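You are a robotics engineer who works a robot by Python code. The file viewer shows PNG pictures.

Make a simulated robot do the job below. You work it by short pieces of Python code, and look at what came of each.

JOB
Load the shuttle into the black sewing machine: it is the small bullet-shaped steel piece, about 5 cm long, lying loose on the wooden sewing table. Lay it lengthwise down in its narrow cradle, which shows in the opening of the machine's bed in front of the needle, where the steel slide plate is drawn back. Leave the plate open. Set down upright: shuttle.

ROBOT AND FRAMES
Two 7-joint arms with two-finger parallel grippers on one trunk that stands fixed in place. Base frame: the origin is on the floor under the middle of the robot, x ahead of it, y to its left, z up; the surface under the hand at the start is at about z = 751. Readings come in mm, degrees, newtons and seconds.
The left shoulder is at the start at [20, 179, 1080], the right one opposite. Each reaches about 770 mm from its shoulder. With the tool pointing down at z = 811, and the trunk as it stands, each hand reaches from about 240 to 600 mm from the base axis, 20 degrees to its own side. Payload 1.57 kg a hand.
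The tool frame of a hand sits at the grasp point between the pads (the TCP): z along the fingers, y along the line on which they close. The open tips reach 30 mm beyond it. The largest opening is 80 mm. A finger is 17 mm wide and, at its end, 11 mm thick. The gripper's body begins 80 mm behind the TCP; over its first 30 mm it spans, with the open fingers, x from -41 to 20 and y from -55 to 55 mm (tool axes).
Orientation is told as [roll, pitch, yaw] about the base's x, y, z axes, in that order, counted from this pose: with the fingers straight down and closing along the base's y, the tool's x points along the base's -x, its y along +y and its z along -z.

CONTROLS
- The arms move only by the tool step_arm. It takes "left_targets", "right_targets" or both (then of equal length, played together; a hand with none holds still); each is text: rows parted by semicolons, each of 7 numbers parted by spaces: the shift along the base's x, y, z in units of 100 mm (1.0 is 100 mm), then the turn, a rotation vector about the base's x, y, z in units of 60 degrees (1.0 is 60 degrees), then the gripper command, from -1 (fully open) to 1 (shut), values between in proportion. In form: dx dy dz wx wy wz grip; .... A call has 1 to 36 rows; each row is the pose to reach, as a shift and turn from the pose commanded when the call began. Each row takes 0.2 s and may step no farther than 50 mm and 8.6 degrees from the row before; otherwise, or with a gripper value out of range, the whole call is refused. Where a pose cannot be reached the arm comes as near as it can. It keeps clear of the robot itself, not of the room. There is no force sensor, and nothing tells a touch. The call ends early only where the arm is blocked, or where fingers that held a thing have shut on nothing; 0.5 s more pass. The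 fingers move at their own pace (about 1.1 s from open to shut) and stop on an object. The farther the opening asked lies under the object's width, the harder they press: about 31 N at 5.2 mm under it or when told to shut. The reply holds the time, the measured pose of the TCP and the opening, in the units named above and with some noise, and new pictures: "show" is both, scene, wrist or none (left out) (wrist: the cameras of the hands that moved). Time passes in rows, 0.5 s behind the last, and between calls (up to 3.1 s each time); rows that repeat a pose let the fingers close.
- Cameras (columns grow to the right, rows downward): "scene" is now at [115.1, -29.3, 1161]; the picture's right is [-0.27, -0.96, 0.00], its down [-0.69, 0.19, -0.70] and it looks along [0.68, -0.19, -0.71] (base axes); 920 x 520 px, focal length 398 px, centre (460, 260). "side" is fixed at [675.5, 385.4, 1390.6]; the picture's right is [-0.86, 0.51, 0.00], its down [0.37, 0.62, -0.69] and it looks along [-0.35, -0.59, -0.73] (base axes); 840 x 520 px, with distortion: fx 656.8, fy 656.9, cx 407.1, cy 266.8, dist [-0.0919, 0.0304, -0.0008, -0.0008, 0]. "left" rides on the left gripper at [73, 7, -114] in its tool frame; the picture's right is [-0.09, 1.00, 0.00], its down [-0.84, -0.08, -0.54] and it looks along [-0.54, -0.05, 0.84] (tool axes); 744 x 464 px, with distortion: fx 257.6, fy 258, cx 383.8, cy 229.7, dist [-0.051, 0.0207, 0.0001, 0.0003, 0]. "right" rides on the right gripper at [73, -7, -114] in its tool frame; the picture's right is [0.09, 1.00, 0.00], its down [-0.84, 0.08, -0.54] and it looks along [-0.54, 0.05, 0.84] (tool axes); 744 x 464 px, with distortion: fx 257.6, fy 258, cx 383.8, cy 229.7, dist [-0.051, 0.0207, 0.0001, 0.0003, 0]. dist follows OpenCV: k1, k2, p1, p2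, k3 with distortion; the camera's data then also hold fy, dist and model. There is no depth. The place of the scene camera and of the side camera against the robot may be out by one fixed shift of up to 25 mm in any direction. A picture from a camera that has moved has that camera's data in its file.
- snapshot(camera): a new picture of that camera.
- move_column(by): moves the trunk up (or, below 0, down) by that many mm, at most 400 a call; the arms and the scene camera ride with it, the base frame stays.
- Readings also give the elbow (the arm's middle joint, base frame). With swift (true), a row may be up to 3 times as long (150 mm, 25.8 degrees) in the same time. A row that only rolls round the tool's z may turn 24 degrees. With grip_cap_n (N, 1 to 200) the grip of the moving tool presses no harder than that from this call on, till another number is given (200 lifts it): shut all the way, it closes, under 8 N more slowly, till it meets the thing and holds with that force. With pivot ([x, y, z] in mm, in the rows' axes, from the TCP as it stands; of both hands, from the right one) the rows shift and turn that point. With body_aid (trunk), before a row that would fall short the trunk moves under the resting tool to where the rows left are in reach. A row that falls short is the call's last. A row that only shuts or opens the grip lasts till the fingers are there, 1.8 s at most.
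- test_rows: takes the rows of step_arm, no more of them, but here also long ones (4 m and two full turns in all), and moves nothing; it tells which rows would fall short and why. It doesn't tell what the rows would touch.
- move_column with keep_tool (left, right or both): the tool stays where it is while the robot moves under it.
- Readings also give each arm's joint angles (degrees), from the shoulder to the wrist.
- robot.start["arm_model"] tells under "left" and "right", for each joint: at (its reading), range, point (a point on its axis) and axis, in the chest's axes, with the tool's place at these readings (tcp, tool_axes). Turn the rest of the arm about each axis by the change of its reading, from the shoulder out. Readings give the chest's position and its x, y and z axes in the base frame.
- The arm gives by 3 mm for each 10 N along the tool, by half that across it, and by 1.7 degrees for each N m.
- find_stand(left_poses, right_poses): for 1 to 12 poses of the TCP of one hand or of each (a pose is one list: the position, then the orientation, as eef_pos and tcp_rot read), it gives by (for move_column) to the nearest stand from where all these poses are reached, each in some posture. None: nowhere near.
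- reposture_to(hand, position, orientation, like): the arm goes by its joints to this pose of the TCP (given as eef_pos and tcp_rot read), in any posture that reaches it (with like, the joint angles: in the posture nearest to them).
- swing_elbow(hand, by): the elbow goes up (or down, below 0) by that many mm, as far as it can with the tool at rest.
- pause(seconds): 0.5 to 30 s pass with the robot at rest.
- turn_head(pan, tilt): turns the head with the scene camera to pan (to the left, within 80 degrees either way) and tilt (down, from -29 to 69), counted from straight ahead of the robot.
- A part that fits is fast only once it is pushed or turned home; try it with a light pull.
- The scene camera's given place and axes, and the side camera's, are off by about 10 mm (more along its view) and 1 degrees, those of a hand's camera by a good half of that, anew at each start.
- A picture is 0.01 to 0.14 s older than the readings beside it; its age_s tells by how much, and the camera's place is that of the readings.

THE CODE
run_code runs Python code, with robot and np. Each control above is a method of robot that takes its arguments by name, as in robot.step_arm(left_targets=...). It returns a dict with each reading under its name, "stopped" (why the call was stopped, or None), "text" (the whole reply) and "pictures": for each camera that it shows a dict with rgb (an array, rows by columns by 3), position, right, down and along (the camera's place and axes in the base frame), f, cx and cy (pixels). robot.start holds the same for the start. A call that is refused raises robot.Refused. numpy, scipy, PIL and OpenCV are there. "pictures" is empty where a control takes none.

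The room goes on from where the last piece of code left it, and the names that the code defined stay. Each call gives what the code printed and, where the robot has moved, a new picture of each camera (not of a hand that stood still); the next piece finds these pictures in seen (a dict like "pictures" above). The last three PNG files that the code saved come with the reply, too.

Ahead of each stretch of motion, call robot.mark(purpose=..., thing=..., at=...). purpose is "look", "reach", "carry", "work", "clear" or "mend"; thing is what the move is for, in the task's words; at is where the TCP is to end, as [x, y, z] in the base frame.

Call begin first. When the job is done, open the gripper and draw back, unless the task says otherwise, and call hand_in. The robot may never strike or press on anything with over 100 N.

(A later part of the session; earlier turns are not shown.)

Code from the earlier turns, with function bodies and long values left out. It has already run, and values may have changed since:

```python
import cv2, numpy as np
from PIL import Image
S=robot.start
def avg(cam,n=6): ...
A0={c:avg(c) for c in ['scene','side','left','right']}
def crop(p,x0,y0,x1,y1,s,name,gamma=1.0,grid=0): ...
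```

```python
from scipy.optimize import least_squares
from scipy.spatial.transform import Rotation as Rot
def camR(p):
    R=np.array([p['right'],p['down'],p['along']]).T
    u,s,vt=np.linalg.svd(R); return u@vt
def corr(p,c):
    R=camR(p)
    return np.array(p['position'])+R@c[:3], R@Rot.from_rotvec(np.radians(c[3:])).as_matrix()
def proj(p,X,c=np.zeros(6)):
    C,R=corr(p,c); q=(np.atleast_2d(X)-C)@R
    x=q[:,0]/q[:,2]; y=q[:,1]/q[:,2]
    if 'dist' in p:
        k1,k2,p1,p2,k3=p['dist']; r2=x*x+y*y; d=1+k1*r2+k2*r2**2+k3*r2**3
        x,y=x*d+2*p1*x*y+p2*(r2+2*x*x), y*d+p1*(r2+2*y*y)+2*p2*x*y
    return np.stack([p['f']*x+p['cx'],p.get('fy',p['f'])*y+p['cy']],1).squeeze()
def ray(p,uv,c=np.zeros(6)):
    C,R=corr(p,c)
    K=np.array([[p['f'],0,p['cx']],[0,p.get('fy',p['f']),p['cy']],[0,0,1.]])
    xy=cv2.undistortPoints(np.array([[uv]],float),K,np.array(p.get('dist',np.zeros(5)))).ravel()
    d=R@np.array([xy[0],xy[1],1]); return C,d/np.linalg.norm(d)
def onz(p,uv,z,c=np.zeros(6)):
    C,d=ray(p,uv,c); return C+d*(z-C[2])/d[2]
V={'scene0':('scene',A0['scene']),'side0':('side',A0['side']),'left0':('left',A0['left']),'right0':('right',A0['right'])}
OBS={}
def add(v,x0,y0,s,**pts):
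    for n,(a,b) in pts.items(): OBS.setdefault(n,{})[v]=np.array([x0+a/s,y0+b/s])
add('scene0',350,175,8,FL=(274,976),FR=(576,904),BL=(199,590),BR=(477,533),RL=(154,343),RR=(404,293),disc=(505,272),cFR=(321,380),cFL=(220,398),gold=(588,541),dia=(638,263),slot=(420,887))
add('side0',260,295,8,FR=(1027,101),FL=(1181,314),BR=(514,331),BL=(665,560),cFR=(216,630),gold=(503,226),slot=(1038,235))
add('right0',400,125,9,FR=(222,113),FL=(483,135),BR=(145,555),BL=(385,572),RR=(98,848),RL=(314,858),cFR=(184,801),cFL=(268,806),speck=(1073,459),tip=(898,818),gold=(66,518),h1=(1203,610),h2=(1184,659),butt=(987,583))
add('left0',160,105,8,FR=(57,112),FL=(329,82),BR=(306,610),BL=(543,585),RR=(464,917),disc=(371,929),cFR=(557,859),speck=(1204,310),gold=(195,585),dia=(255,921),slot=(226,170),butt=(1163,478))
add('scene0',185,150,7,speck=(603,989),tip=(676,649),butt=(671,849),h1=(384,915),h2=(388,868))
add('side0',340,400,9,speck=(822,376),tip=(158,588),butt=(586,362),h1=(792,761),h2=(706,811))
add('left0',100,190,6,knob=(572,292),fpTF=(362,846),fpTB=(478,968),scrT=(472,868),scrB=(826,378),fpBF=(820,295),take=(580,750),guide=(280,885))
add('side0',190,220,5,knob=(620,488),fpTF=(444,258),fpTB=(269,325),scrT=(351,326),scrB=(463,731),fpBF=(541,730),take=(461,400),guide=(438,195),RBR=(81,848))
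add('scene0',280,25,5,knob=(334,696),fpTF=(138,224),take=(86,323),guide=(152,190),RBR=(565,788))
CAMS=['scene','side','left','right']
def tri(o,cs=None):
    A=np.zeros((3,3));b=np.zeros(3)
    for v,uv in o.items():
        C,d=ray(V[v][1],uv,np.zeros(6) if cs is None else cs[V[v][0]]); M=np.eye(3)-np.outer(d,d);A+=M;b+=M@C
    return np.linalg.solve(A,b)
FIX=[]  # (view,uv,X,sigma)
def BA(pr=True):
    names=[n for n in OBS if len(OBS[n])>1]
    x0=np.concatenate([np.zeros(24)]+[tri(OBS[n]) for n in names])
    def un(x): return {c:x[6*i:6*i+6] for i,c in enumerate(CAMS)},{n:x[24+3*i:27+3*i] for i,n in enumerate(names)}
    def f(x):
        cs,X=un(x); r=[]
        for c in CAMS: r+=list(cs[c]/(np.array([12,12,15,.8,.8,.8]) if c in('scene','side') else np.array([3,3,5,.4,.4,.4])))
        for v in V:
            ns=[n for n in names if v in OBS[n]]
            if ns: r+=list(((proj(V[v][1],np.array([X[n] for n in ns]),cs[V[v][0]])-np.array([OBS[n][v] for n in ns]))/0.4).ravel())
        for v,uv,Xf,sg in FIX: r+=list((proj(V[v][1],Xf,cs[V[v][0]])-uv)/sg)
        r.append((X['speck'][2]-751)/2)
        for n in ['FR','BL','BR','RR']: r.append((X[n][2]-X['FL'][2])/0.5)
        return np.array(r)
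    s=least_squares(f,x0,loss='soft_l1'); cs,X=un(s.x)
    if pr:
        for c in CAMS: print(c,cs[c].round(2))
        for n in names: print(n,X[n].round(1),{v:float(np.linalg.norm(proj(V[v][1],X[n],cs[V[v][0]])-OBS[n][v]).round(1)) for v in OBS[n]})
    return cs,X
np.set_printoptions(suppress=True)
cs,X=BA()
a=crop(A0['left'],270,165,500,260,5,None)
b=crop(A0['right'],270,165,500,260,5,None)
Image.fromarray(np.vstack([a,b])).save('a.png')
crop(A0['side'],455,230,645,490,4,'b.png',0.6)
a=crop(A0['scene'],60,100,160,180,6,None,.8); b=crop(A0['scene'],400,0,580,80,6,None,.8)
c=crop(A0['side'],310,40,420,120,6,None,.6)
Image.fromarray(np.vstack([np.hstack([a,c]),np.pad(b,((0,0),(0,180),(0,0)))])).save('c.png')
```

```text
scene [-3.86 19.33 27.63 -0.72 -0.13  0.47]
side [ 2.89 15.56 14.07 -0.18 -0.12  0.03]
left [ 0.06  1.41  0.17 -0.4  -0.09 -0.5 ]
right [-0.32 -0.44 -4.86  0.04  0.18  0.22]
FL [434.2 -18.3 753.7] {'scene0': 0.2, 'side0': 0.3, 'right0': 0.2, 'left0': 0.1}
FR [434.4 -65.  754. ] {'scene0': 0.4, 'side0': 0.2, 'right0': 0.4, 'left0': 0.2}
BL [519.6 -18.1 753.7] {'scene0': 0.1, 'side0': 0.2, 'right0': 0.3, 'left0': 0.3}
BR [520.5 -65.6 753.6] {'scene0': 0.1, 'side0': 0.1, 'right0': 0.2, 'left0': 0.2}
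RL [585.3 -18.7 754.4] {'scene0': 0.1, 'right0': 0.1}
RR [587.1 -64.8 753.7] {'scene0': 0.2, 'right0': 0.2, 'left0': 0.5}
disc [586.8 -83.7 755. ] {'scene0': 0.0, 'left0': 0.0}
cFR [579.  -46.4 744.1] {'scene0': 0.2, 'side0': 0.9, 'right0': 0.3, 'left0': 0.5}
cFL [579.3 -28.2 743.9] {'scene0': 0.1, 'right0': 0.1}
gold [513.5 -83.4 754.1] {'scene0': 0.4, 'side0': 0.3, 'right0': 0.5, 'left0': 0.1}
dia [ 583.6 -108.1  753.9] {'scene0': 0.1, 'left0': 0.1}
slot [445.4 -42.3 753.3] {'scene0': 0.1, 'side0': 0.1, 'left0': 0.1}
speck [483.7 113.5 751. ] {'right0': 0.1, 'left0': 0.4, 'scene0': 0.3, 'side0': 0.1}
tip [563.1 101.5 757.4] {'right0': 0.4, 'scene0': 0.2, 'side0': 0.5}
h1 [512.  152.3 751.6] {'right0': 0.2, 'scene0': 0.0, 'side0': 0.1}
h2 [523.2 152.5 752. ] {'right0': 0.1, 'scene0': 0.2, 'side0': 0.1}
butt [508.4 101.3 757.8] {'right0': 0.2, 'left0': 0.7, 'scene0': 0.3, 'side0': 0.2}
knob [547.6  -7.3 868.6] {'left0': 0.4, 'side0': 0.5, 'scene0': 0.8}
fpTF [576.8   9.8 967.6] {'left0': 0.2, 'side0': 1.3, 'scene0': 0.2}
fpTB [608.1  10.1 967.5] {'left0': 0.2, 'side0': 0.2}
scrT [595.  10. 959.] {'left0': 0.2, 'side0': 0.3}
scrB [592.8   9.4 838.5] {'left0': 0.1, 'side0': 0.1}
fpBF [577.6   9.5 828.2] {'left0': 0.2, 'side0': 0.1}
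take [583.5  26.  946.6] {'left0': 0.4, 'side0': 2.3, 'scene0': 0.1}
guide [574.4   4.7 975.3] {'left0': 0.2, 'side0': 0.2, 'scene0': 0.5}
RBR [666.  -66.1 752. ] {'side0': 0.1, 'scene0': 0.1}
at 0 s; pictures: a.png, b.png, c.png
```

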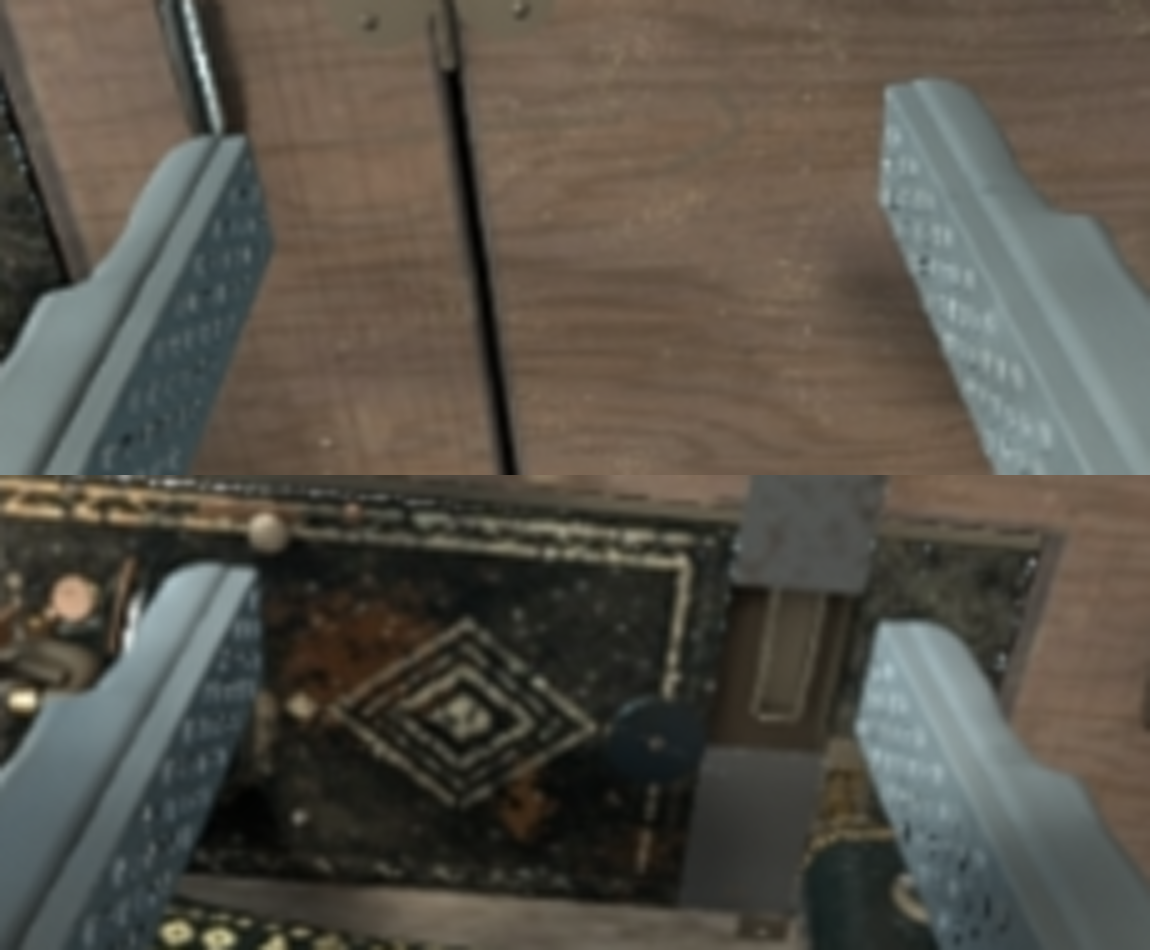

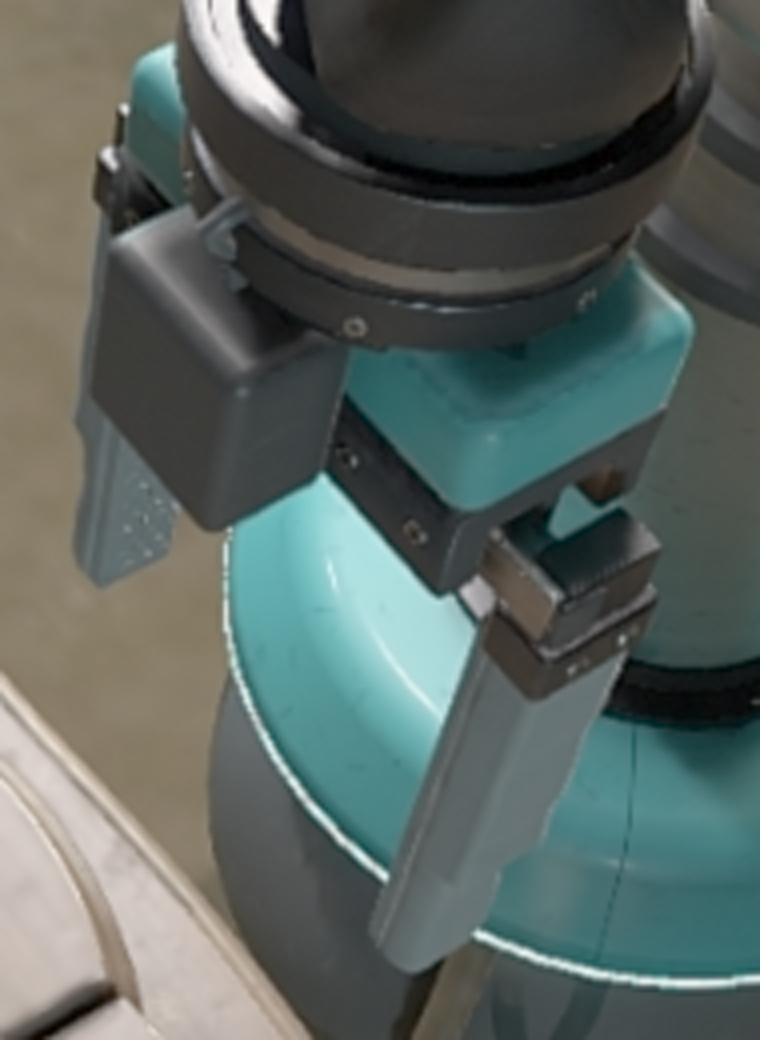

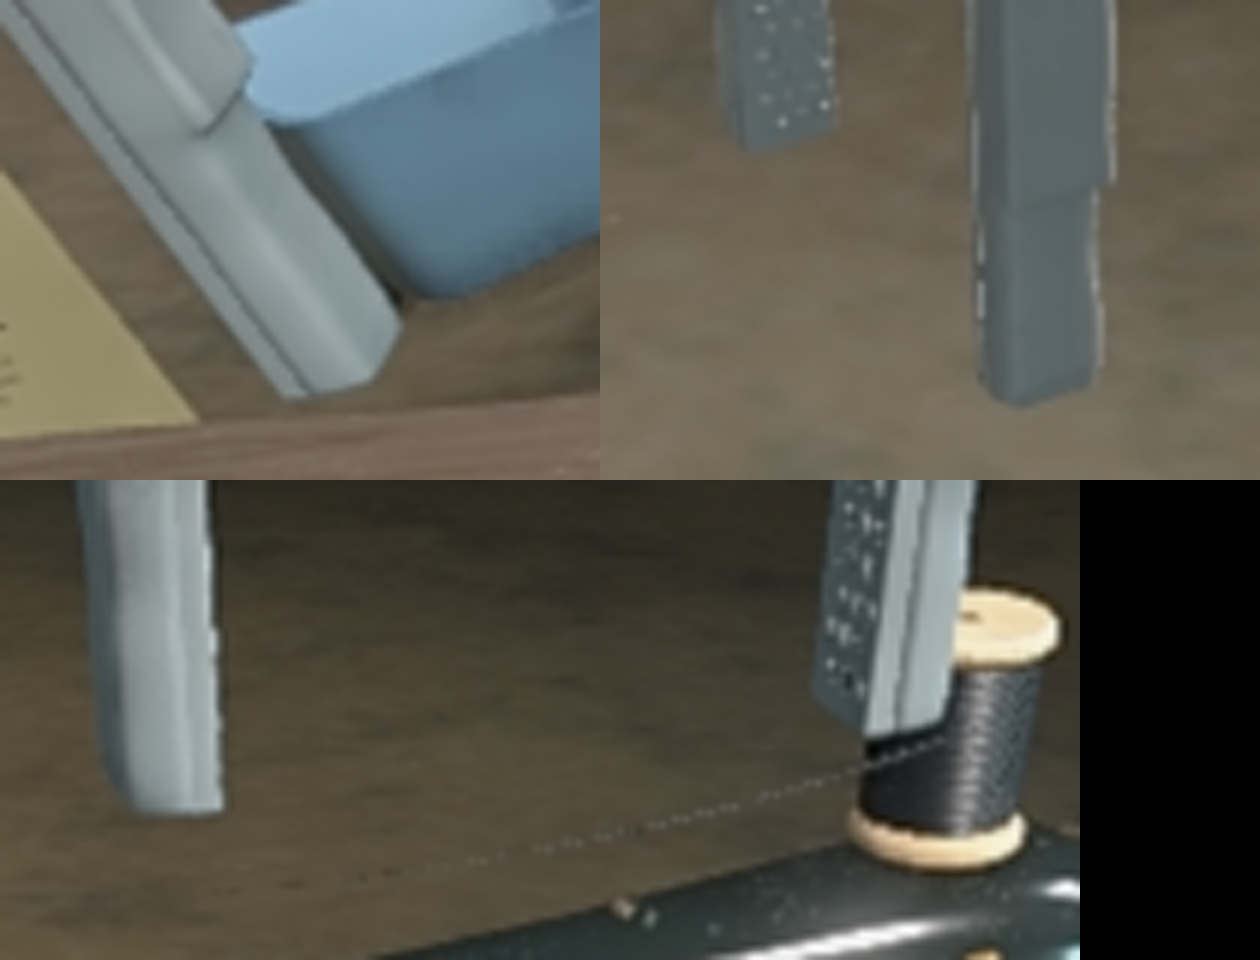

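```python
print(robot.snapshot(camera='left').keys())
L0=np.array([473.1,212.9,986.0]); R0=np.array([418.4,-133.2,1060.6])
def fx(v,x0,y0,s,a,b,P_,sg=0.6): FIX.append((v,np.array([x0+a/s,y0+b/s]),np.array(P_),sg))
FIX.clear(); w=8.3
fx('left0',270,165,5,243,137,L0+[-w,-40,-30]);fx('left0',270,165,5,274,243,L0+[w,-40,-30])
fx('left0',270,165,5,886,87,L0+[-w,40,-30]);fx('left0',270,165,5,881,200,L0+[w,40,-30])
fx('right0',270,165,5,257,94,R0+[-w,-40,-30]);fx('right0',270,165,5,262,205,R0+[w,-40,-30])
fx('right0',270,165,5,881,148,R0+[-w,40,-30]);fx('right0',270,165,5,856,252,R0+[w,40,-30])
fx('scene0',60,100,6,281,398,L0+[-w,-40,-30])
fx('scene0',400,0,6,224,331,R0+[-w,40,-30]);fx('scene0',400,0,6,866,258,R0+[-w,-40,-30]);fx('scene0',400,0,6,812,216,R0+[w,-40,-30])
fx('side0',310,40,6,152,154,R0+[w,-40,-30]);fx('side0',310,40,6,236,128,R0+[-w,-40,-30])
fx('side0',455,230,4,102,588,L0+[w,-40,-30]);fx('side0',455,230,4,168,556,L0+[-w,-40,-30])
for v,uv,Xf,sg in FIX: print(v,(proj(V[v][1],Xf,cs[V[v][0]])-uv).round(1),(proj(V[v][1],Xf)-uv).round(1))
cs,X=BA()
for v,uv,Xf,sg in FIX: print(v,(proj(V[v][1],Xf,cs[V[v][0]])-uv).round(1))
print(A0['left']['position'],A0['right']['position'])
```

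```text
dict_keys(['stopped', 'text', 'taken', 'pictures'])
left0 [-2.6  0.3] [-3.1  5. ]
left0 [-3.   2.4] [-3.4  6.9]
left0 [-0.1  0.2] [-1.   3.9]
left0 [-0.3  2.1] [-0.9  5.6]
right0 [0.2 2.9] [-1.3  0.5]
right0 [0.1 4.3] [-1.3  2.7]
right0 [2.6 2.7] [5.  1.1]
right0 [2.  4.4] [4.1 3.5]
scene0 [-4.8 -5.2] [19.7 27. ]
scene0 [ 2.  -6.5] [-0.3 43.6]
scene0 [ 1.8 -5.7] [-10.2  44.3]
scene0 [ 1.7 -5.7] [-9.1 43.4]
side0 [ 1.5 -5. ] [ 4.5 16. ]
side0 [ 2.  -4.8] [ 4.6 16.1]
side0 [ 2.  -7.6] [ 2.2 11.5]
side0 [ 3.3 -8.8] [ 3.  10.4]
scene [-1.46 17.35 24.81 -0.57 -0.46  0.53]
side [ 4.61  8.63 14.12 -0.32 -0.1  -0.06]
left [-0.9   2.44 -5.01 -0.5  -0.15 -0.43]
right [-0.16  2.81 -8.2   0.26  0.38  0.19]
FL [432.2 -17.8 761.2] {'scene0': 0.4, 'side0': 0.3, 'right0': 0.3, 'left0': 0.1}
FR [432.4 -64.2 761.4] {'scene0': 0.2, 'side0': 0.2, 'right0': 0.5, 'left0': 0.3}
BL [517.1 -17.5 761.2] {'scene0': 0.1, 'side0': 0.2, 'right0': 0.3, 'left0': 0.3}
BR [517.9 -64.7 761. ] {'scene0': 0.1, 'side0': 0.1, 'right0': 0.1, 'left0': 0.1}
RL [581.9 -18.  762.4] {'scene0': 0.1, 'right0': 0.2}
RR [583.9 -63.8 761.3] {'scene0': 0.3, 'right0': 0.1, 'left0': 0.4}
disc [583.3 -82.4 763. ] {'scene0': 0.0, 'left0': 0.1}
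cFR [575.9 -45.5 751.9] {'scene0': 0.2, 'side0': 0.8, 'right0': 0.2, 'left0': 0.5}
cFL [576.  -27.4 752. ] {'scene0': 0.1, 'right0': 0.1}
gold [511.  -82.4 761.6] {'scene0': 0.4, 'side0': 0.2, 'right0': 0.6, 'left0': 0.0}
dia [ 580.2 -106.6  761.9] {'scene0': 0.0, 'left0': 0.0}
slot [443.3 -41.7 760.5] {'scene0': 0.2, 'side0': 0.2, 'left0': 0.2}
speck [481.3 113.2 758.7] {'right0': 0.0, 'left0': 0.4, 'scene0': 0.3, 'side0': 0.0}
tip [560.1 101.4 765.3] {'right0': 0.4, 'scene0': 0.3, 'side0': 0.6}
h1 [509.2 151.8 759.5] {'right0': 0.2, 'scene0': 0.1, 'side0': 0.1}
h2 [520.4 152.  759.9] {'right0': 0.2, 'scene0': 0.2, 'side0': 0.1}
butt [505.8 101.1 765.5] {'right0': 0.2, 'left0': 0.9, 'scene0': 0.3, 'side0': 0.2}
knob [544.8  -7.2 875.2] {'left0': 0.4, 'side0': 0.4, 'scene0': 0.8}
fpTF [573.8   9.6 973.6] {'left0': 0.2, 'side0': 1.1, 'scene0': 0.3}
fpTB [604.9  10.  973.6] {'left0': 0.1, 'side0': 0.1}
scrT [591.9   9.9 965.1] {'left0': 0.3, 'side0': 0.5}
scrB [589.7   9.6 845.5] {'left0': 0.1, 'side0': 0.0}
fpBF [574.6   9.7 835.3] {'left0': 0.2, 'side0': 0.1}
take [580.5  25.8 952.8] {'left0': 0.5, 'side0': 2.5, 'scene0': 0.1}
guide [571.4   4.5 981.2] {'left0': 0.2, 'side0': 0.4, 'scene0': 0.4}
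RBR [662.5 -64.7 759.9] {'side0': 0.1, 'scene0': 0.1}
left0 [ 1.3 -0.6]
left0 [0.5 0.8]
left0 [-0.4 -0.5]
left0 [-0.5  0.6]
right0 [ 0.3 -0.4]
right0 [0.1 0.8]
right0 [-0.  -0.6]
right0 [-0.4  0.9]
scene0 [-0.3  0. ]
scene0 [ 1.  -0.1]
scene0 [-0.1  0.1]
scene0 [-0.1  0. ]
side0 [-0.1 -0.1]
side0 [ 0.4 -0. ]
side0 [-0.6  0. ]
side0 [ 0.7 -1.3]
[ 399.9  221.3 1099.7] [ 346.3 -140.7 1174.5]
at 0 s; pictures: none, as the robot has not moved
```

```python
CMD={'p':np.array([473.2,212.9,986.0]),'R':Rot.identity(),'w':80.}
def g_of(w): return float(np.clip(1-2*w/80,-1,1))
def rows_of(poses):
    return '; '.join(' '.join('%.5f'%v for v in list((np.array(p)-CMD['p'])/100)+list(np.degrees((R*CMD['R'].inv()).as_rotvec())/60)+[g_of(w)]) for p,R,w in poses)
RT=Rot.from_euler('y',-25,degrees=True)
plan=[([512,101.2,830],RT,34),([519.7,101.2,790],RT,34),([519.7,101.2,815],RT,12),([533,-36.5,815],RT,12),([533,-36.5,781],RT,12),([505,-30,835],RT,16),([470,100,880],RT,16)]
r=robot.test_rows(left_targets=rows_of(plan)); print(r['text'])
```

```text
every row is in reach
at 0 s; pictures: scene, side
```

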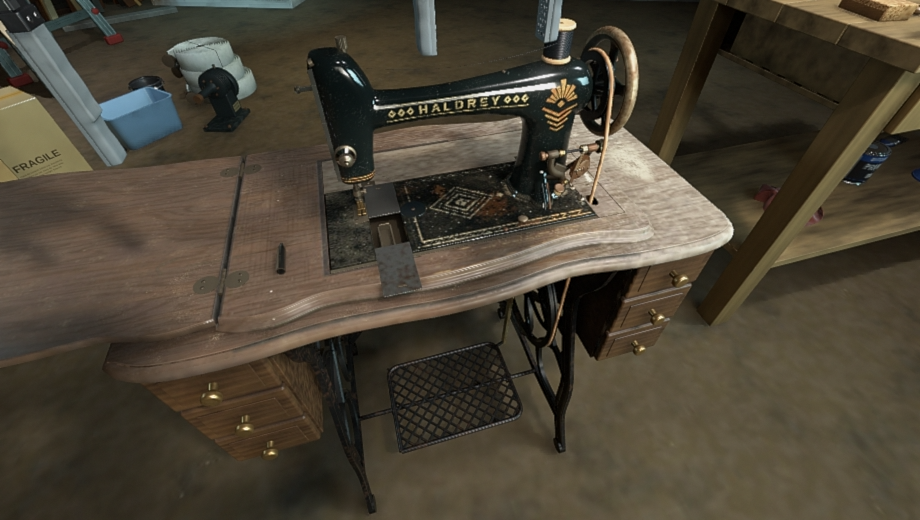

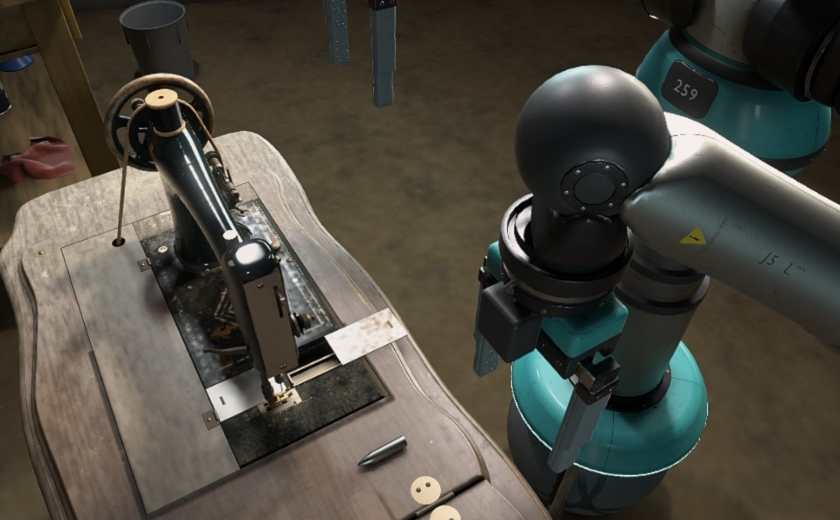

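```python
def ss(t): return t*t*(3-2*t)
LAST={}
def play(poses,**kw):
    r=robot.step_arm(left_targets=rows_of(poses),**kw)
    p,R,w=poses[-1]; CMD.update(p=np.array(p,float),R=R,w=w); LAST['r']=r
    print(r['text']); return r
def line(p,R=None,w=None,n=6):
    R=CMD['R'] if R is None else R; w=CMD['w'] if w is None else w
    rv=(R*CMD['R'].inv()).as_rotvec()
    return [(CMD['p']+(np.array(p)-CMD['p'])*ss(i/n),Rot.from_rotvec(rv*ss(i/n))*CMD['R'],w) for i in range(1,n+1)]
robot.mark(purpose='reach',thing='shuttle',at=[519.7,101.2,792])
play(line([514,101.2,826],RT,32,10))
A1={c:avg(c) for c in ['scene','side','left','right']}
crop(A1['left'],280,130,520,330,5,'a.png',0.8)
crop(A1['side'],330,380,480,520,8,'b.png',0.8)
crop(A1['left'],0,100,300,380,4,'c.png',0.7)
```

```text
clock: 2.5
left_eef_pos: [513.5, 100.6, 826.2]
left_tcp_rot: [0.2, -25.1, -0.1]
left_grip_width: 32.4
left_joint angles: [73.1, 34.1, -79.2, 95.8, 54.4, -80.2, 61.4]
left_elbow: [266.5, 318.7, 1010.7]
right_eef_pos: [418.5, -133.0, 1060.8]
right_tcp_rot: [0.1, 0.1, 0.0]
right_grip_width: 80.1
right_joint angles: [104.2, 34.5, -73.0, 87.6, 101.8, -115.1, 57.5]
right_elbow: [265.1, -321.2, 1150.5]
left joints allow a turn about the tool's z of: [250.0, -170.0]
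trunk travel left (down, up): [-133.0, 437.0]
chest position: [0.5, 1.1, 1080.2]
chest axes: [[1.0, 0.0, 0.0], [0.0, 1.0, 0.0001], [0.0, -0.0001, 1.0]]
head pan, tilt: [-15.6, 45.5]
at 2 s; pictures: scene, left, side, a.png, b.png, c.png
```

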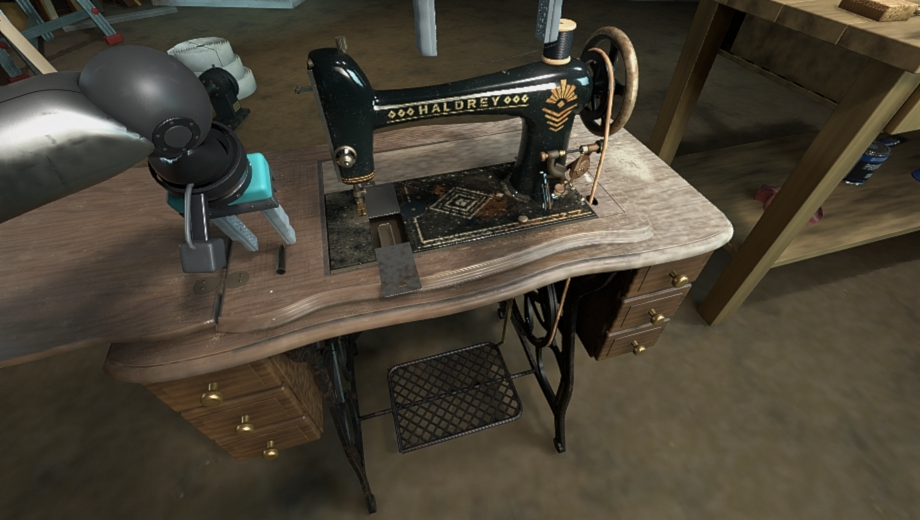

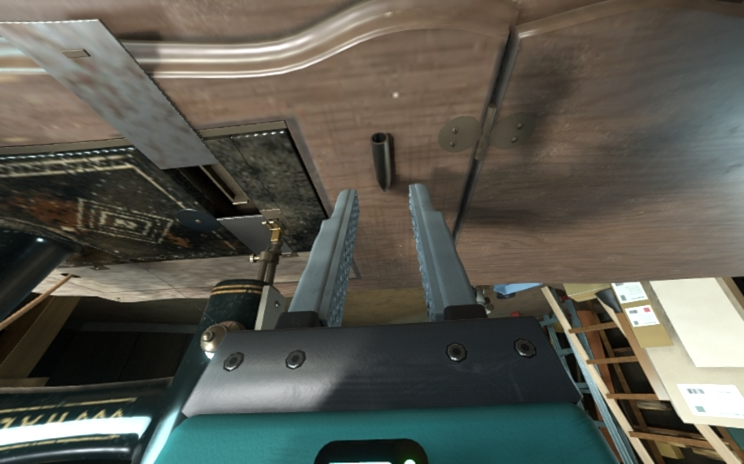

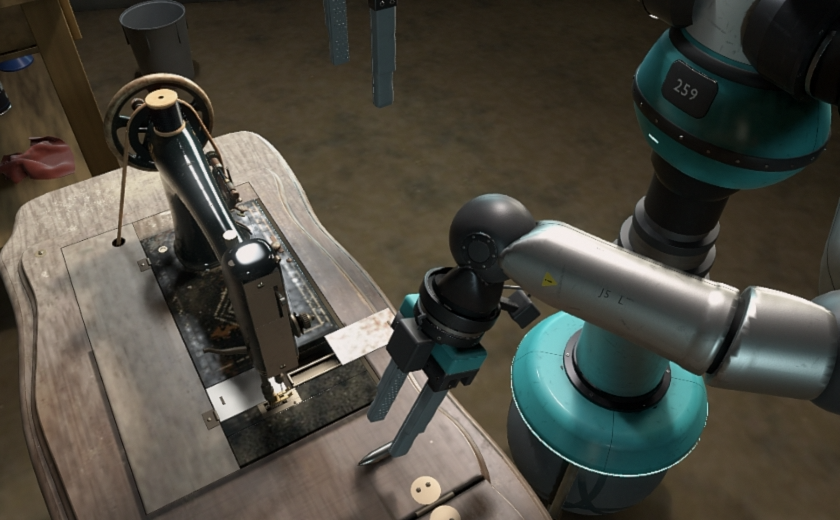

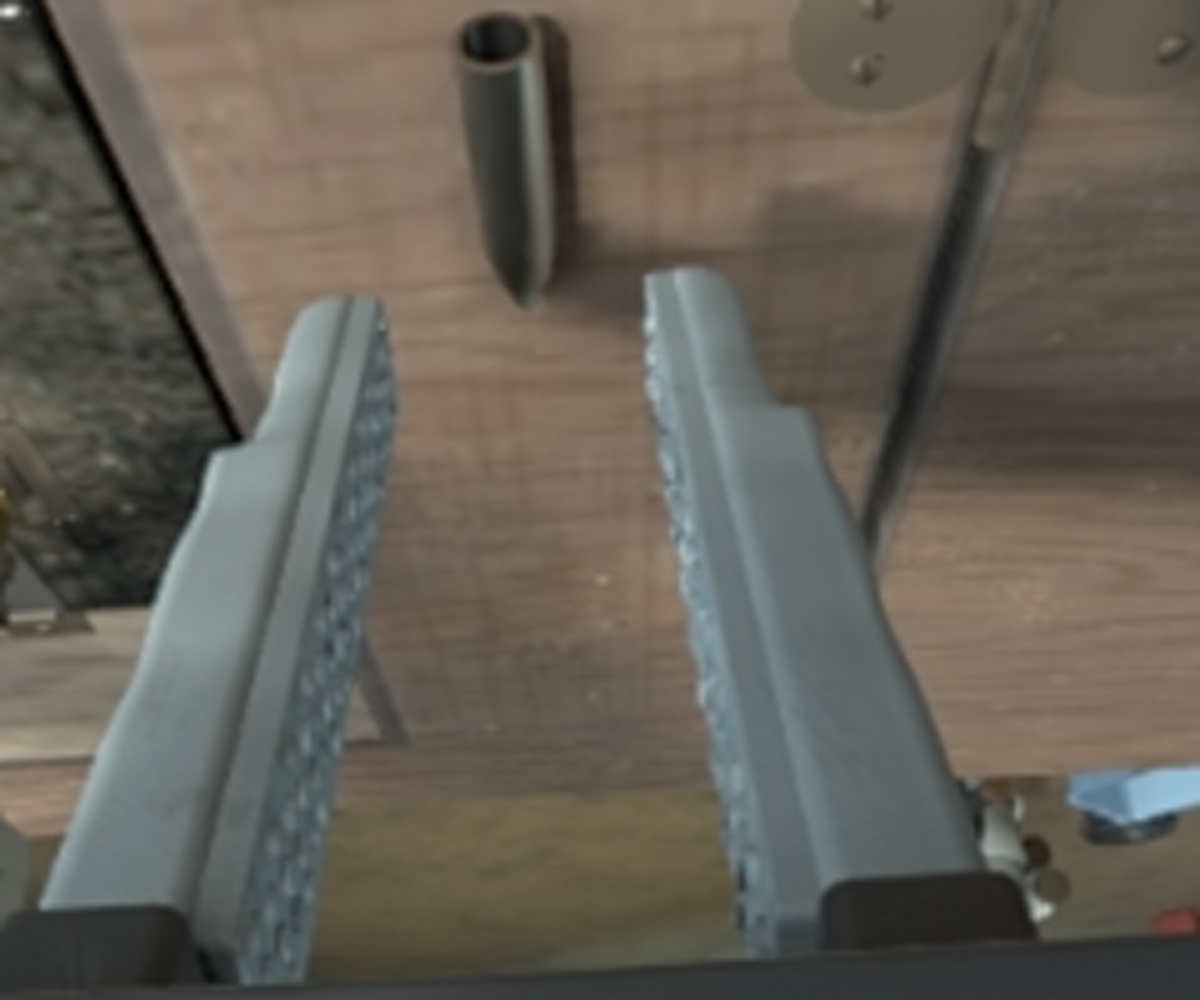

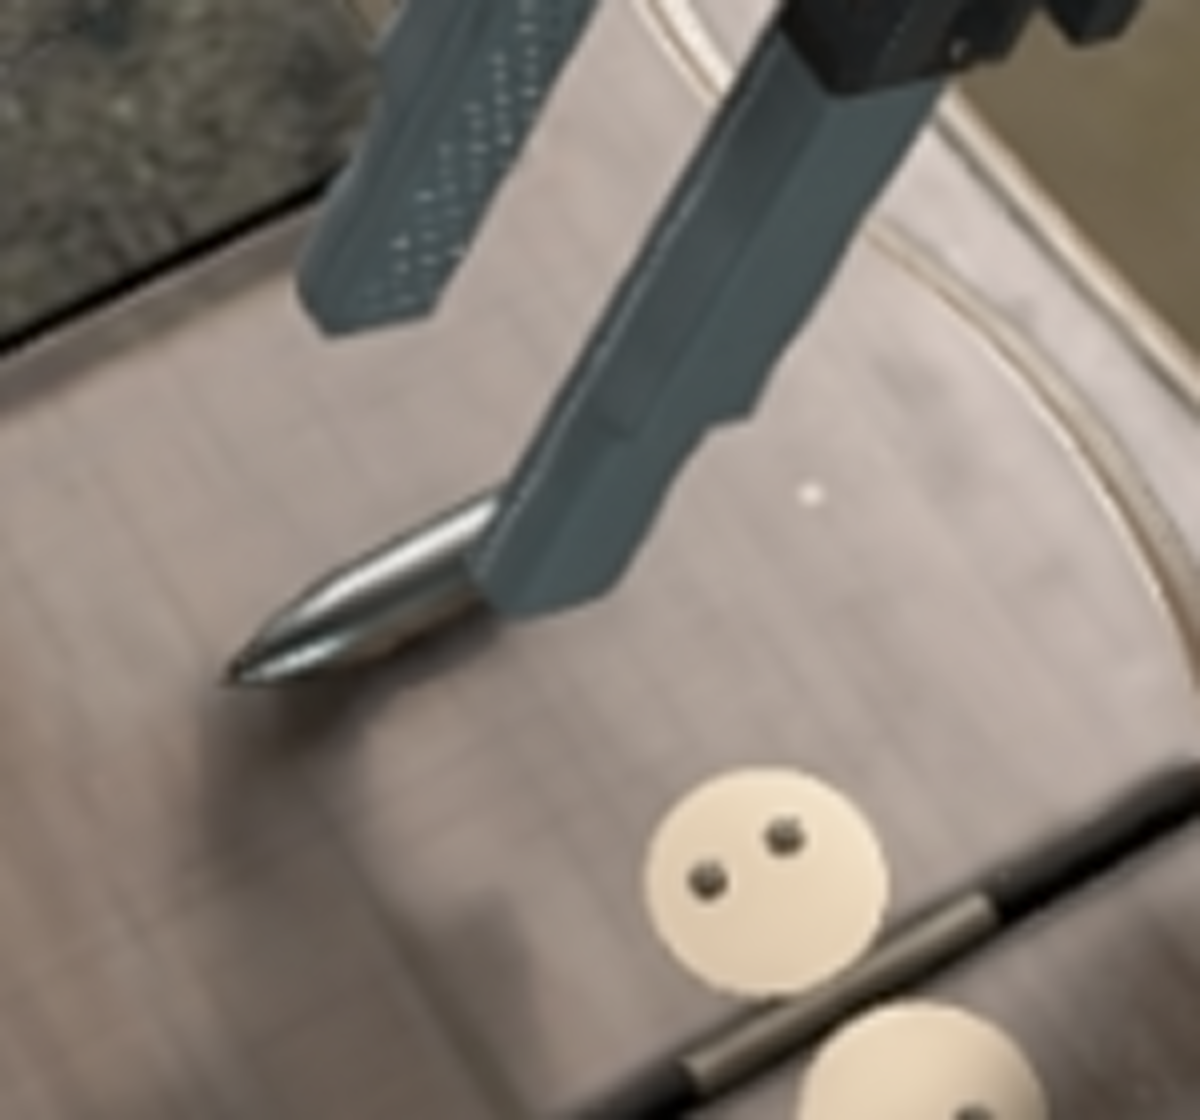

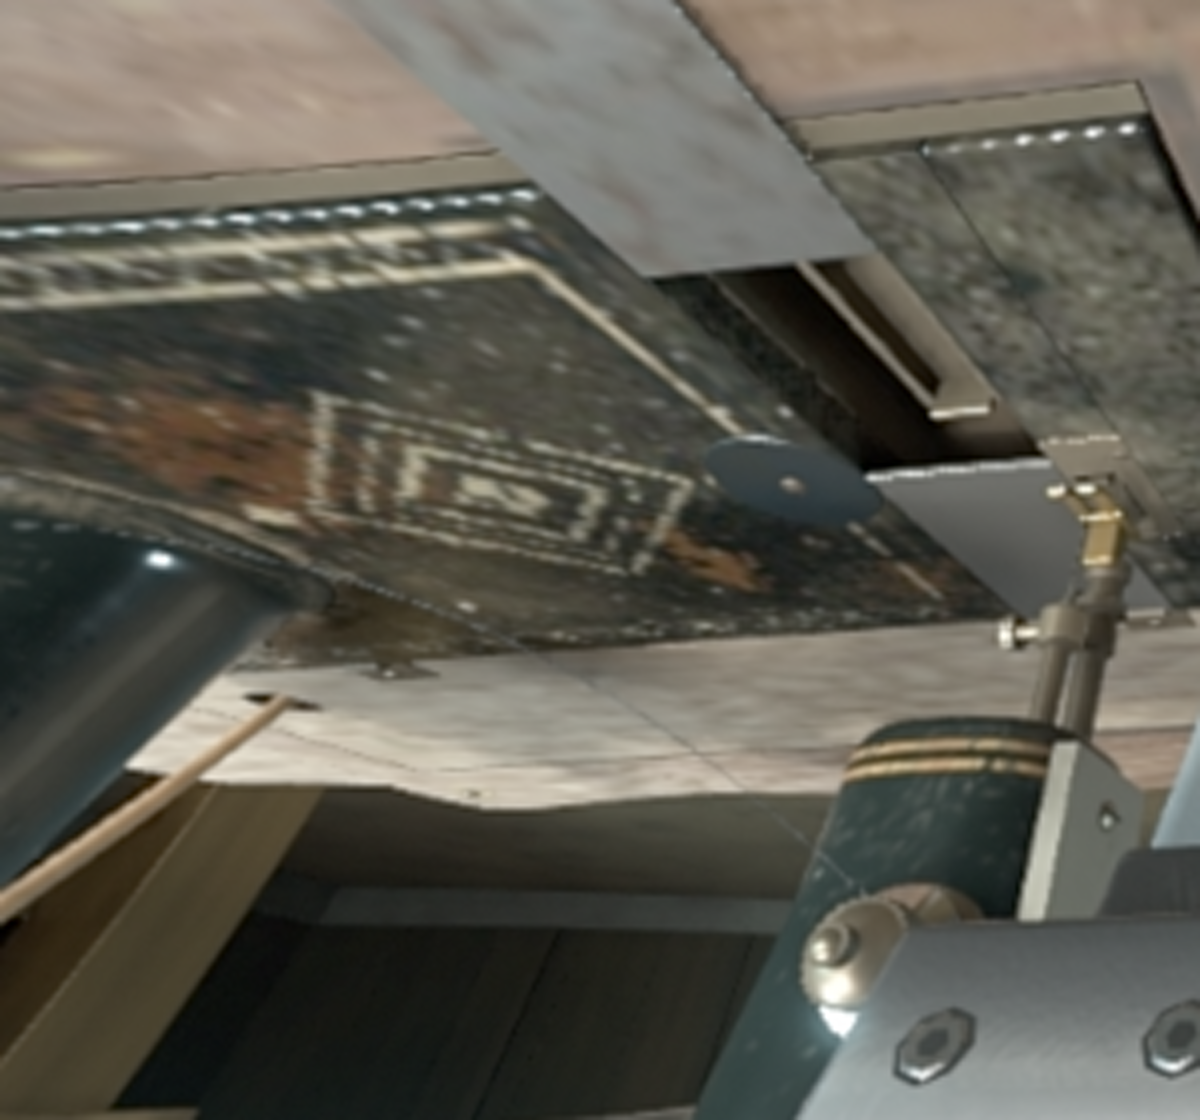

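```python
crop(A1['left'],360,80,540,200,7,'a.png',0.8)
crop(A1['left'],0,0,160,90,7,'b.png',0.8)
a=crop(A1['scene'],225,215,315,285,8,None,.7); b=crop(A0['left'],325,140,395,210,8,None,.7)
Image.fromarray(np.hstack([a,b])).save('c.png')
print({k:A1['left'][k] for k in ['position','right','down','along']})
```

```text
{'position': array([399.5, 109.2, 899.9]), 'right': array([0.0849, 0.9956, 0.0398]), 'down': array([ 0.5277, -0.0788,  0.8457]), 'along': array([ 0.8451, -0.0507, -0.5321])}
at 2 s; pictures: a.png, b.png, c.png
```

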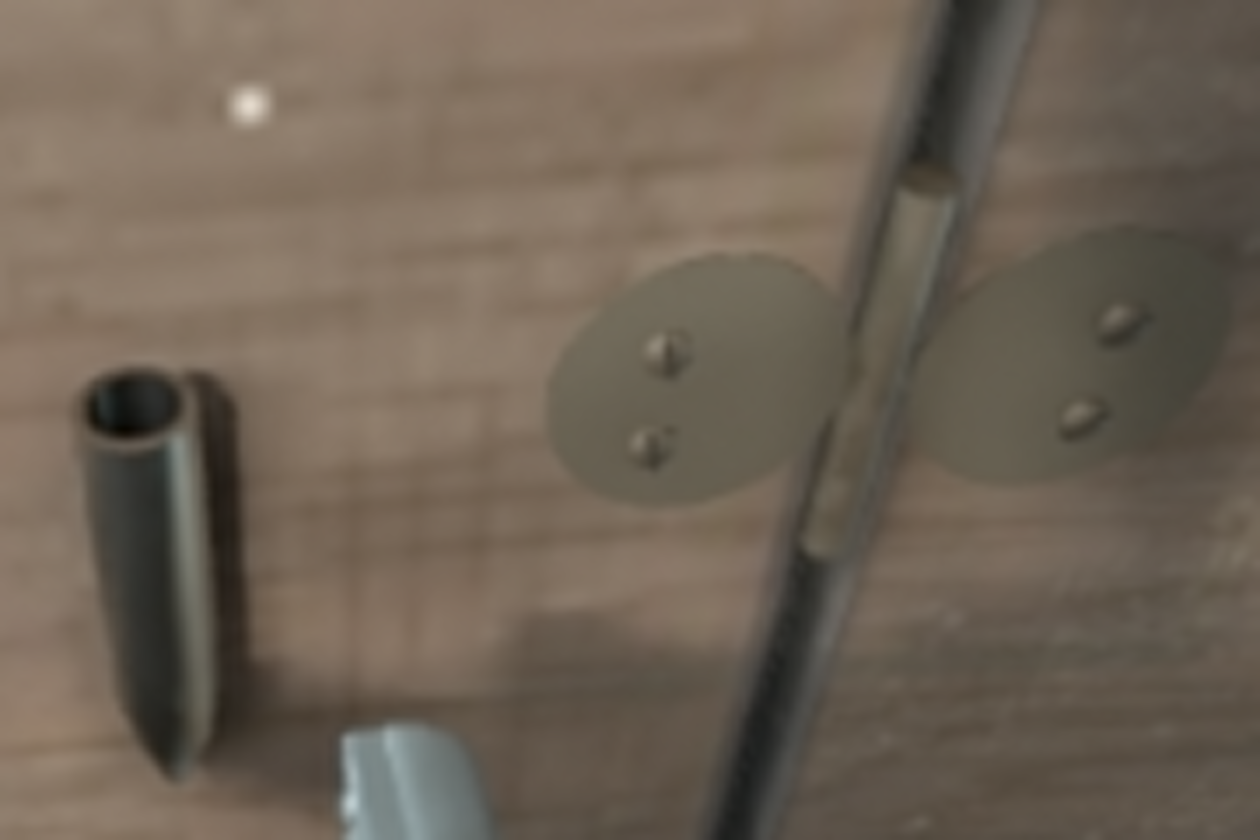

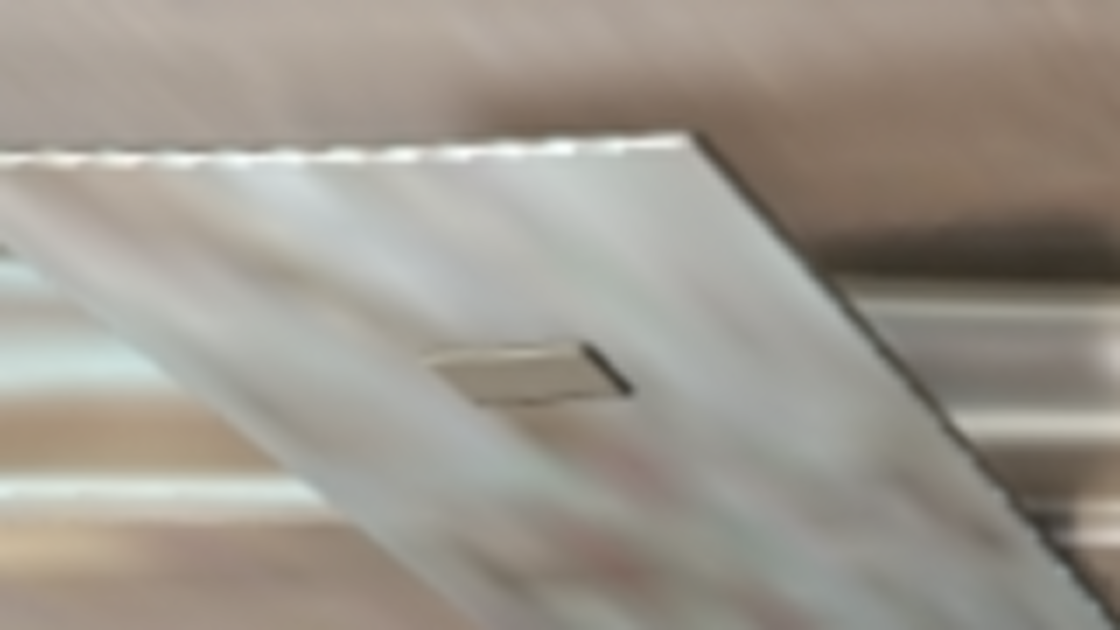

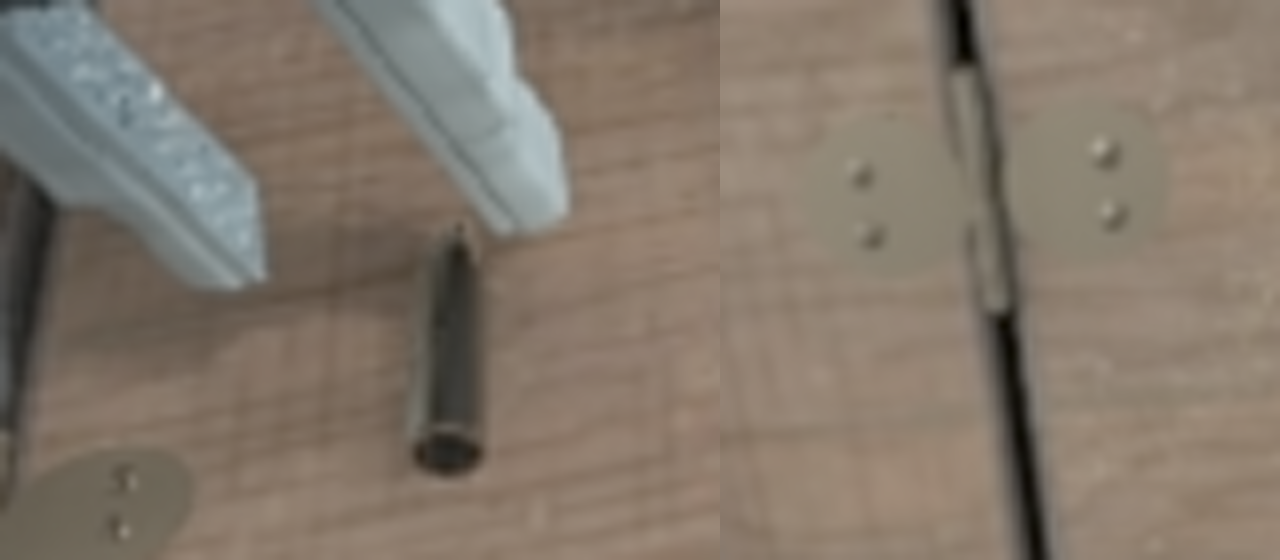

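```python
V['left1']=('left',A1['left'])
add('left1',360,80,7,speck=(249,105),butt=(134,405),tip=(177,782),h1=(667,353),h2=(652,446),h3=(1123,323),h4=(1082,416))
add('left1',0,0,7,FL=(685,145),slot=(526,377))
add('left1',0,100,4,BR=(647,277),BL=(876,252),RR=(866,477),gold=(520,263),disc=(792,484),dia=(692,482),cFR=(933,419),knob=(824,945),scrB=(1107,817))
add('left0',325,140,8,h1=(141,174),h2=(152,236),h3=(384,152),h4=(392,214))
add('scene0',185,150,7,h3=(119,967),h4=(127,920))
del OBS['butt']['left0'], OBS['butt']['right0'], OBS['take']
HP={'left0':(L0,Rot.identity(),80.),'right0':(R0,Rot.identity(),80.)}
# hand pose consistent with the given camera pose
Rt0=np.diag([-1.,1,-1])
Rc_tool=Rt0.T@camR(A0['left']); pc_tool=Rt0.T@(A0['left']['position']-np.array(S['left_eef_pos']))
def handpose(p):
    Rt=camR(p)@Rc_tool.T; return p['position']-Rt@pc_tool, Rot.from_matrix(Rt@Rt0.T)
print(pc_tool, handpose(A1['left'])[0], handpose(A1['left'])[1].as_euler('xyz',degrees=True))
HP['left0']=(*handpose(A0['left']),80.); HP['left1']=(*handpose(A1['left']),32.2)
FG=[]
def fg(v,h,x0,y0,s,a,b,sx,sy): FG.append((v,h,np.array([x0+a/s,y0+b/s]),sx,sy))
for a in [(243,137,-1,-1),(274,243,1,-1),(886,87,-1,1),(881,200,1,1)]: fg('left0','left0',270,165,5,*a)
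for a in [(257,94,-1,-1),(262,205,1,-1),(881,148,-1,1),(856,252,1,1)]: fg('right0','right0',270,165,5,*a)
fg('scene0','left0',60,100,6,281,398,-1,-1)
for a in [(224,331,-1,1),(866,258,-1,-1),(812,216,1,-1)]: fg('scene0','right0',400,0,6,*a)
for a in [(152,154,1,-1),(236,128,-1,-1)]: fg('side0','right0',310,40,6,*a)
for a in [(102,588,1,-1),(168,556,-1,-1)]: fg('side0','left0',455,230,4,*a)
for a in [(381,297,-1,-1),(644,276,-1,1)]: fg('left1','left1',280,130,5,*a)
for a in [(330,339,1,-1),(433,316,-1,-1)]: fg('side0','left1',330,380,8,*a)
for a in [(268,280,-1,1),(256,184,1,1),(497,235,-1,-1)]: fg('scene0','left1',225,215,8,*a)
def BA(pr=True):
    names=[n for n in OBS if len(OBS[n])>1]; H=list(HP); nh=len(H); o=26+6*nh
    x0=np.concatenate([np.zeros(24),[7.5,30],np.zeros(6*nh)]+[tri(OBS[n]) for n in names])
    def un(x):
        cs={c:x[6*i:6*i+6] for i,c in enumerate(CAMS)}; X={n:x[o+3*i:o+3+3*i] for i,n in enumerate(names)}
        hp={};W={}
        for v,(c,p) in V.items():
            C,R=corr(p,cs[c])
            if v in HP:
                d=x[26+6*H.index(v):32+6*H.index(v)]; dR=Rot.from_rotvec(np.radians(d[3:])); t,Rh,w=HP[v]
                hp[v]=(t+d[:3],dR*Rh,w); C=t+d[:3]+dR.apply(C-t); R=dR.as_matrix()@R
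            q=dict(p); q.update(position=C,right=R[:,0],down=R[:,1],along=R[:,2]); W[v]=q
        return cs,X,hp,W
    def fres(x,hp,W): return [proj(W[v],hp[h][0]+hp[h][1].apply([sx*x[24],sy*hp[h][2]/2,-x[25]]))-uv for v,h,uv,sx,sy in FG]
    def f(x):
        cs,X,hp,W=un(x); r=[(x[24]-8)/1,(x[25]-30)/0.4]
        for c in CAMS: r+=list(cs[c]/(np.array([15,15,20,.8,.8,.8]) if c in('scene','side') else np.array([3,3,6,.5,.5,.5])))
        r+=list(x[26:o]/np.tile([.4,.4,.4,.12,.12,.12],nh))
        for v in V:
            ns=[n for n in names if v in OBS[n]]
            if ns: r+=list(((proj(W[v],np.array([X[n] for n in ns]))-np.array([OBS[n][v] for n in ns]))/0.35).ravel())
        r+=list(np.ravel(fres(x,hp,W))/0.5)
        for n in ['FR','BL','BR','RR','RL']: r.append((X[n][2]-X['FL'][2])/0.3)
        return np.array(r)
    s=least_squares(f,x0,loss='soft_l1',x_scale='jac'); cs,X,hp,W=un(s.x)
    cov=np.linalg.inv(s.jac.T@s.jac); sd=np.sqrt(np.diag(cov))
    if pr:
        for c in CAMS: print(c,cs[c].round(2))
        print('finger',s.x[24:26]); print({h:(hp[h][0].round(1),hp[h][1].as_euler('xyz',degrees=True).round(2)) for h in hp})
        for i,n in enumerate(names): print(n,X[n].round(1),sd[o+3*i:o+3*i+3].round(1),{v:float(np.linalg.norm(proj(W[v],X[n])-OBS[n][v]).round(1)) for v in OBS[n]})
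        print(np.round(fres(s.x,hp,W),1).tolist())
    return cs,X,hp,W
cs,X,hp,W=BA()
```

```text
[  73.1    8.4 -113.1] [513.65756835 100.74330028 828.46951759] [  0.08648617 -25.09585322  -0.11413901]
scene [-2.89 16.69 26.53 -0.52 -0.43  0.69]
side [ 4.03  6.28 17.15 -0.45 -0.06 -0.04]
left [-1.09  2.56 -5.36 -0.56 -0.07 -0.34]
right [-0.1   2.69 -7.99  0.18  0.35  0.25]
finger [ 7.84832354 29.98542891]
{'left0': (array([473. , 211.9, 986.8]), array([-0.03, -0.04,  0.01])), 'right0': (array([ 418.5, -132.3, 1060.6]), array([ 0.03,  0.02, -0.01])), 'left1': (array([513.5, 100.7, 828.3]), array([  0.1 , -25.07,  -0.11]))}
FL [432.5 -17.1 763.4] [0.6 0.6 0.8] {'scene0': 0.4, 'side0': 0.3, 'right0': 0.2, 'left0': 0.1, 'left1': 0.1}
FR [432.6 -63.4 763.5] [0.7 0.7 0.8] {'scene0': 0.3, 'side0': 0.2, 'right0': 0.5, 'left0': 0.3}
BL [516.8 -17.1 763.4] [0.6 0.6 0.8] {'scene0': 0.1, 'side0': 0.2, 'right0': 0.4, 'left0': 0.2, 'left1': 0.1}
BR [517.7 -63.8 763.1] [0.7 0.6 0.8] {'scene0': 0.2, 'side0': 0.2, 'right0': 0.2, 'left0': 0.1, 'left1': 0.5}
RL [582.4 -17.6 763.4] [1.1 0.7 0.8] {'scene0': 0.3, 'right0': 0.2}
RR [583.5 -63.4 763.5] [0.9 0.7 0.8] {'scene0': 0.3, 'right0': 0.0, 'left0': 0.4, 'left1': 0.3}
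disc [582.9 -81.9 764.7] [1.  0.8 1. ] {'scene0': 0.1, 'left0': 0.2, 'left1': 0.2}
cFR [575.7 -44.8 754.2] [0.9 0.7 0.9] {'scene0': 0.4, 'side0': 1.1, 'right0': 0.2, 'left0': 0.4, 'left1': 0.4}
cFL [575.4 -27.1 754.3] [1.6 0.7 1.7] {'scene0': 0.1, 'right0': 0.1}
gold [510.7 -81.5 764. ] [0.7 0.7 0.9] {'scene0': 0.6, 'side0': 0.1, 'right0': 0.6, 'left0': 0.1, 'left1': 0.1}
dia [ 579.8 -105.9  763.8] [1.  0.9 1. ] {'scene0': 0.0, 'left0': 0.1, 'left1': 0.1}
slot [443.4 -41.1 763.1] [0.6 0.7 0.9] {'scene0': 0.1, 'side0': 0.2, 'left0': 0.5, 'left1': 0.2}
speck [481.4 112.9 761.4] [0.6 0.5 0.8] {'right0': 0.1, 'left0': 0.1, 'scene0': 0.1, 'side0': 0.1, 'left1': 0.0}
tip [559.7 100.7 767.5] [0.7 0.5 0.8] {'right0': 0.5, 'scene0': 0.3, 'side0': 0.3, 'left1': 0.2}
h1 [509.2 151.1 762.2] [0.6 0.5 0.8] {'right0': 0.2, 'scene0': 0.2, 'side0': 0.2, 'left1': 0.0, 'left0': 0.1}
h2 [520.2 151.3 762.3] [0.6 0.5 0.8] {'right0': 0.1, 'scene0': 0.4, 'side0': 0.2, 'left1': 0.1, 'left0': 0.0}
butt [505.4 100.7 767.8] [0.6 0.5 0.8] {'scene0': 0.3, 'side0': 0.1, 'left1': 0.2}
knob [544.1  -7.1 877.2] [0.5 0.6 0.6] {'left0': 0.6, 'side0': 0.7, 'scene0': 0.5, 'left1': 0.2}
fpTF [573.1   9.4 974.6] [0.6 0.7 0.6] {'left0': 0.2, 'side0': 1.1, 'scene0': 0.3}
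fpTB [604.    9.9 974.8] [0.6 0.8 0.7] {'left0': 0.1, 'side0': 0.1}
scrT [591.    9.8 966.3] [0.6 0.8 0.7] {'left0': 0.3, 'side0': 0.5}
scrB [589.    9.8 847.1] [0.6 0.6 0.7] {'left0': 0.1, 'side0': 0.3, 'left1': 0.2}
fpBF [573.9   9.9 837.3] [0.6 0.8 1. ] {'left0': 0.1, 'side0': 0.1}
guide [570.7   4.3 982.1] [0.5 0.6 0.6] {'left0': 0.3, 'side0': 0.4, 'scene0': 0.5}
RBR [661.3 -64.2 762.1] [0.9 0.8 1.1] {'side0': 0.0, 'scene0': 0.0}
h3 [508.6 193.3 763.7] [0.8 0.6 1. ] {'left1': 0.1, 'left0': 0.1, 'scene0': 0.4}
h4 [519.6 193.4 763.5] [0.8 0.6 1. ] {'left1': 0.2, 'left0': 0.0, 'scene0': 0.6}
[[1.2, 0.1], [0.2, 0.2], [-0.4, -0.0], [-0.5, -0.2], [0.2, 0.2], [0.0, 0.1], [-0.0, -0.2], [-0.1, 0.1], [-0.0, 0.3], [0.6, -0.1], [-0.1, -0.2], [0.4, 0.2], [0.2, -0.0], [0.0, 0.2], [-0.1, 0.4], [0.3, -0.5], [0.8, -0.0], [-0.6, 0.1], [0.8, 0.1], [0.8, -0.1], [-0.0, -0.6], [0.2, -0.4], [-0.8, -0.2]]
at 2 s; pictures: none, as the robot has not moved
```

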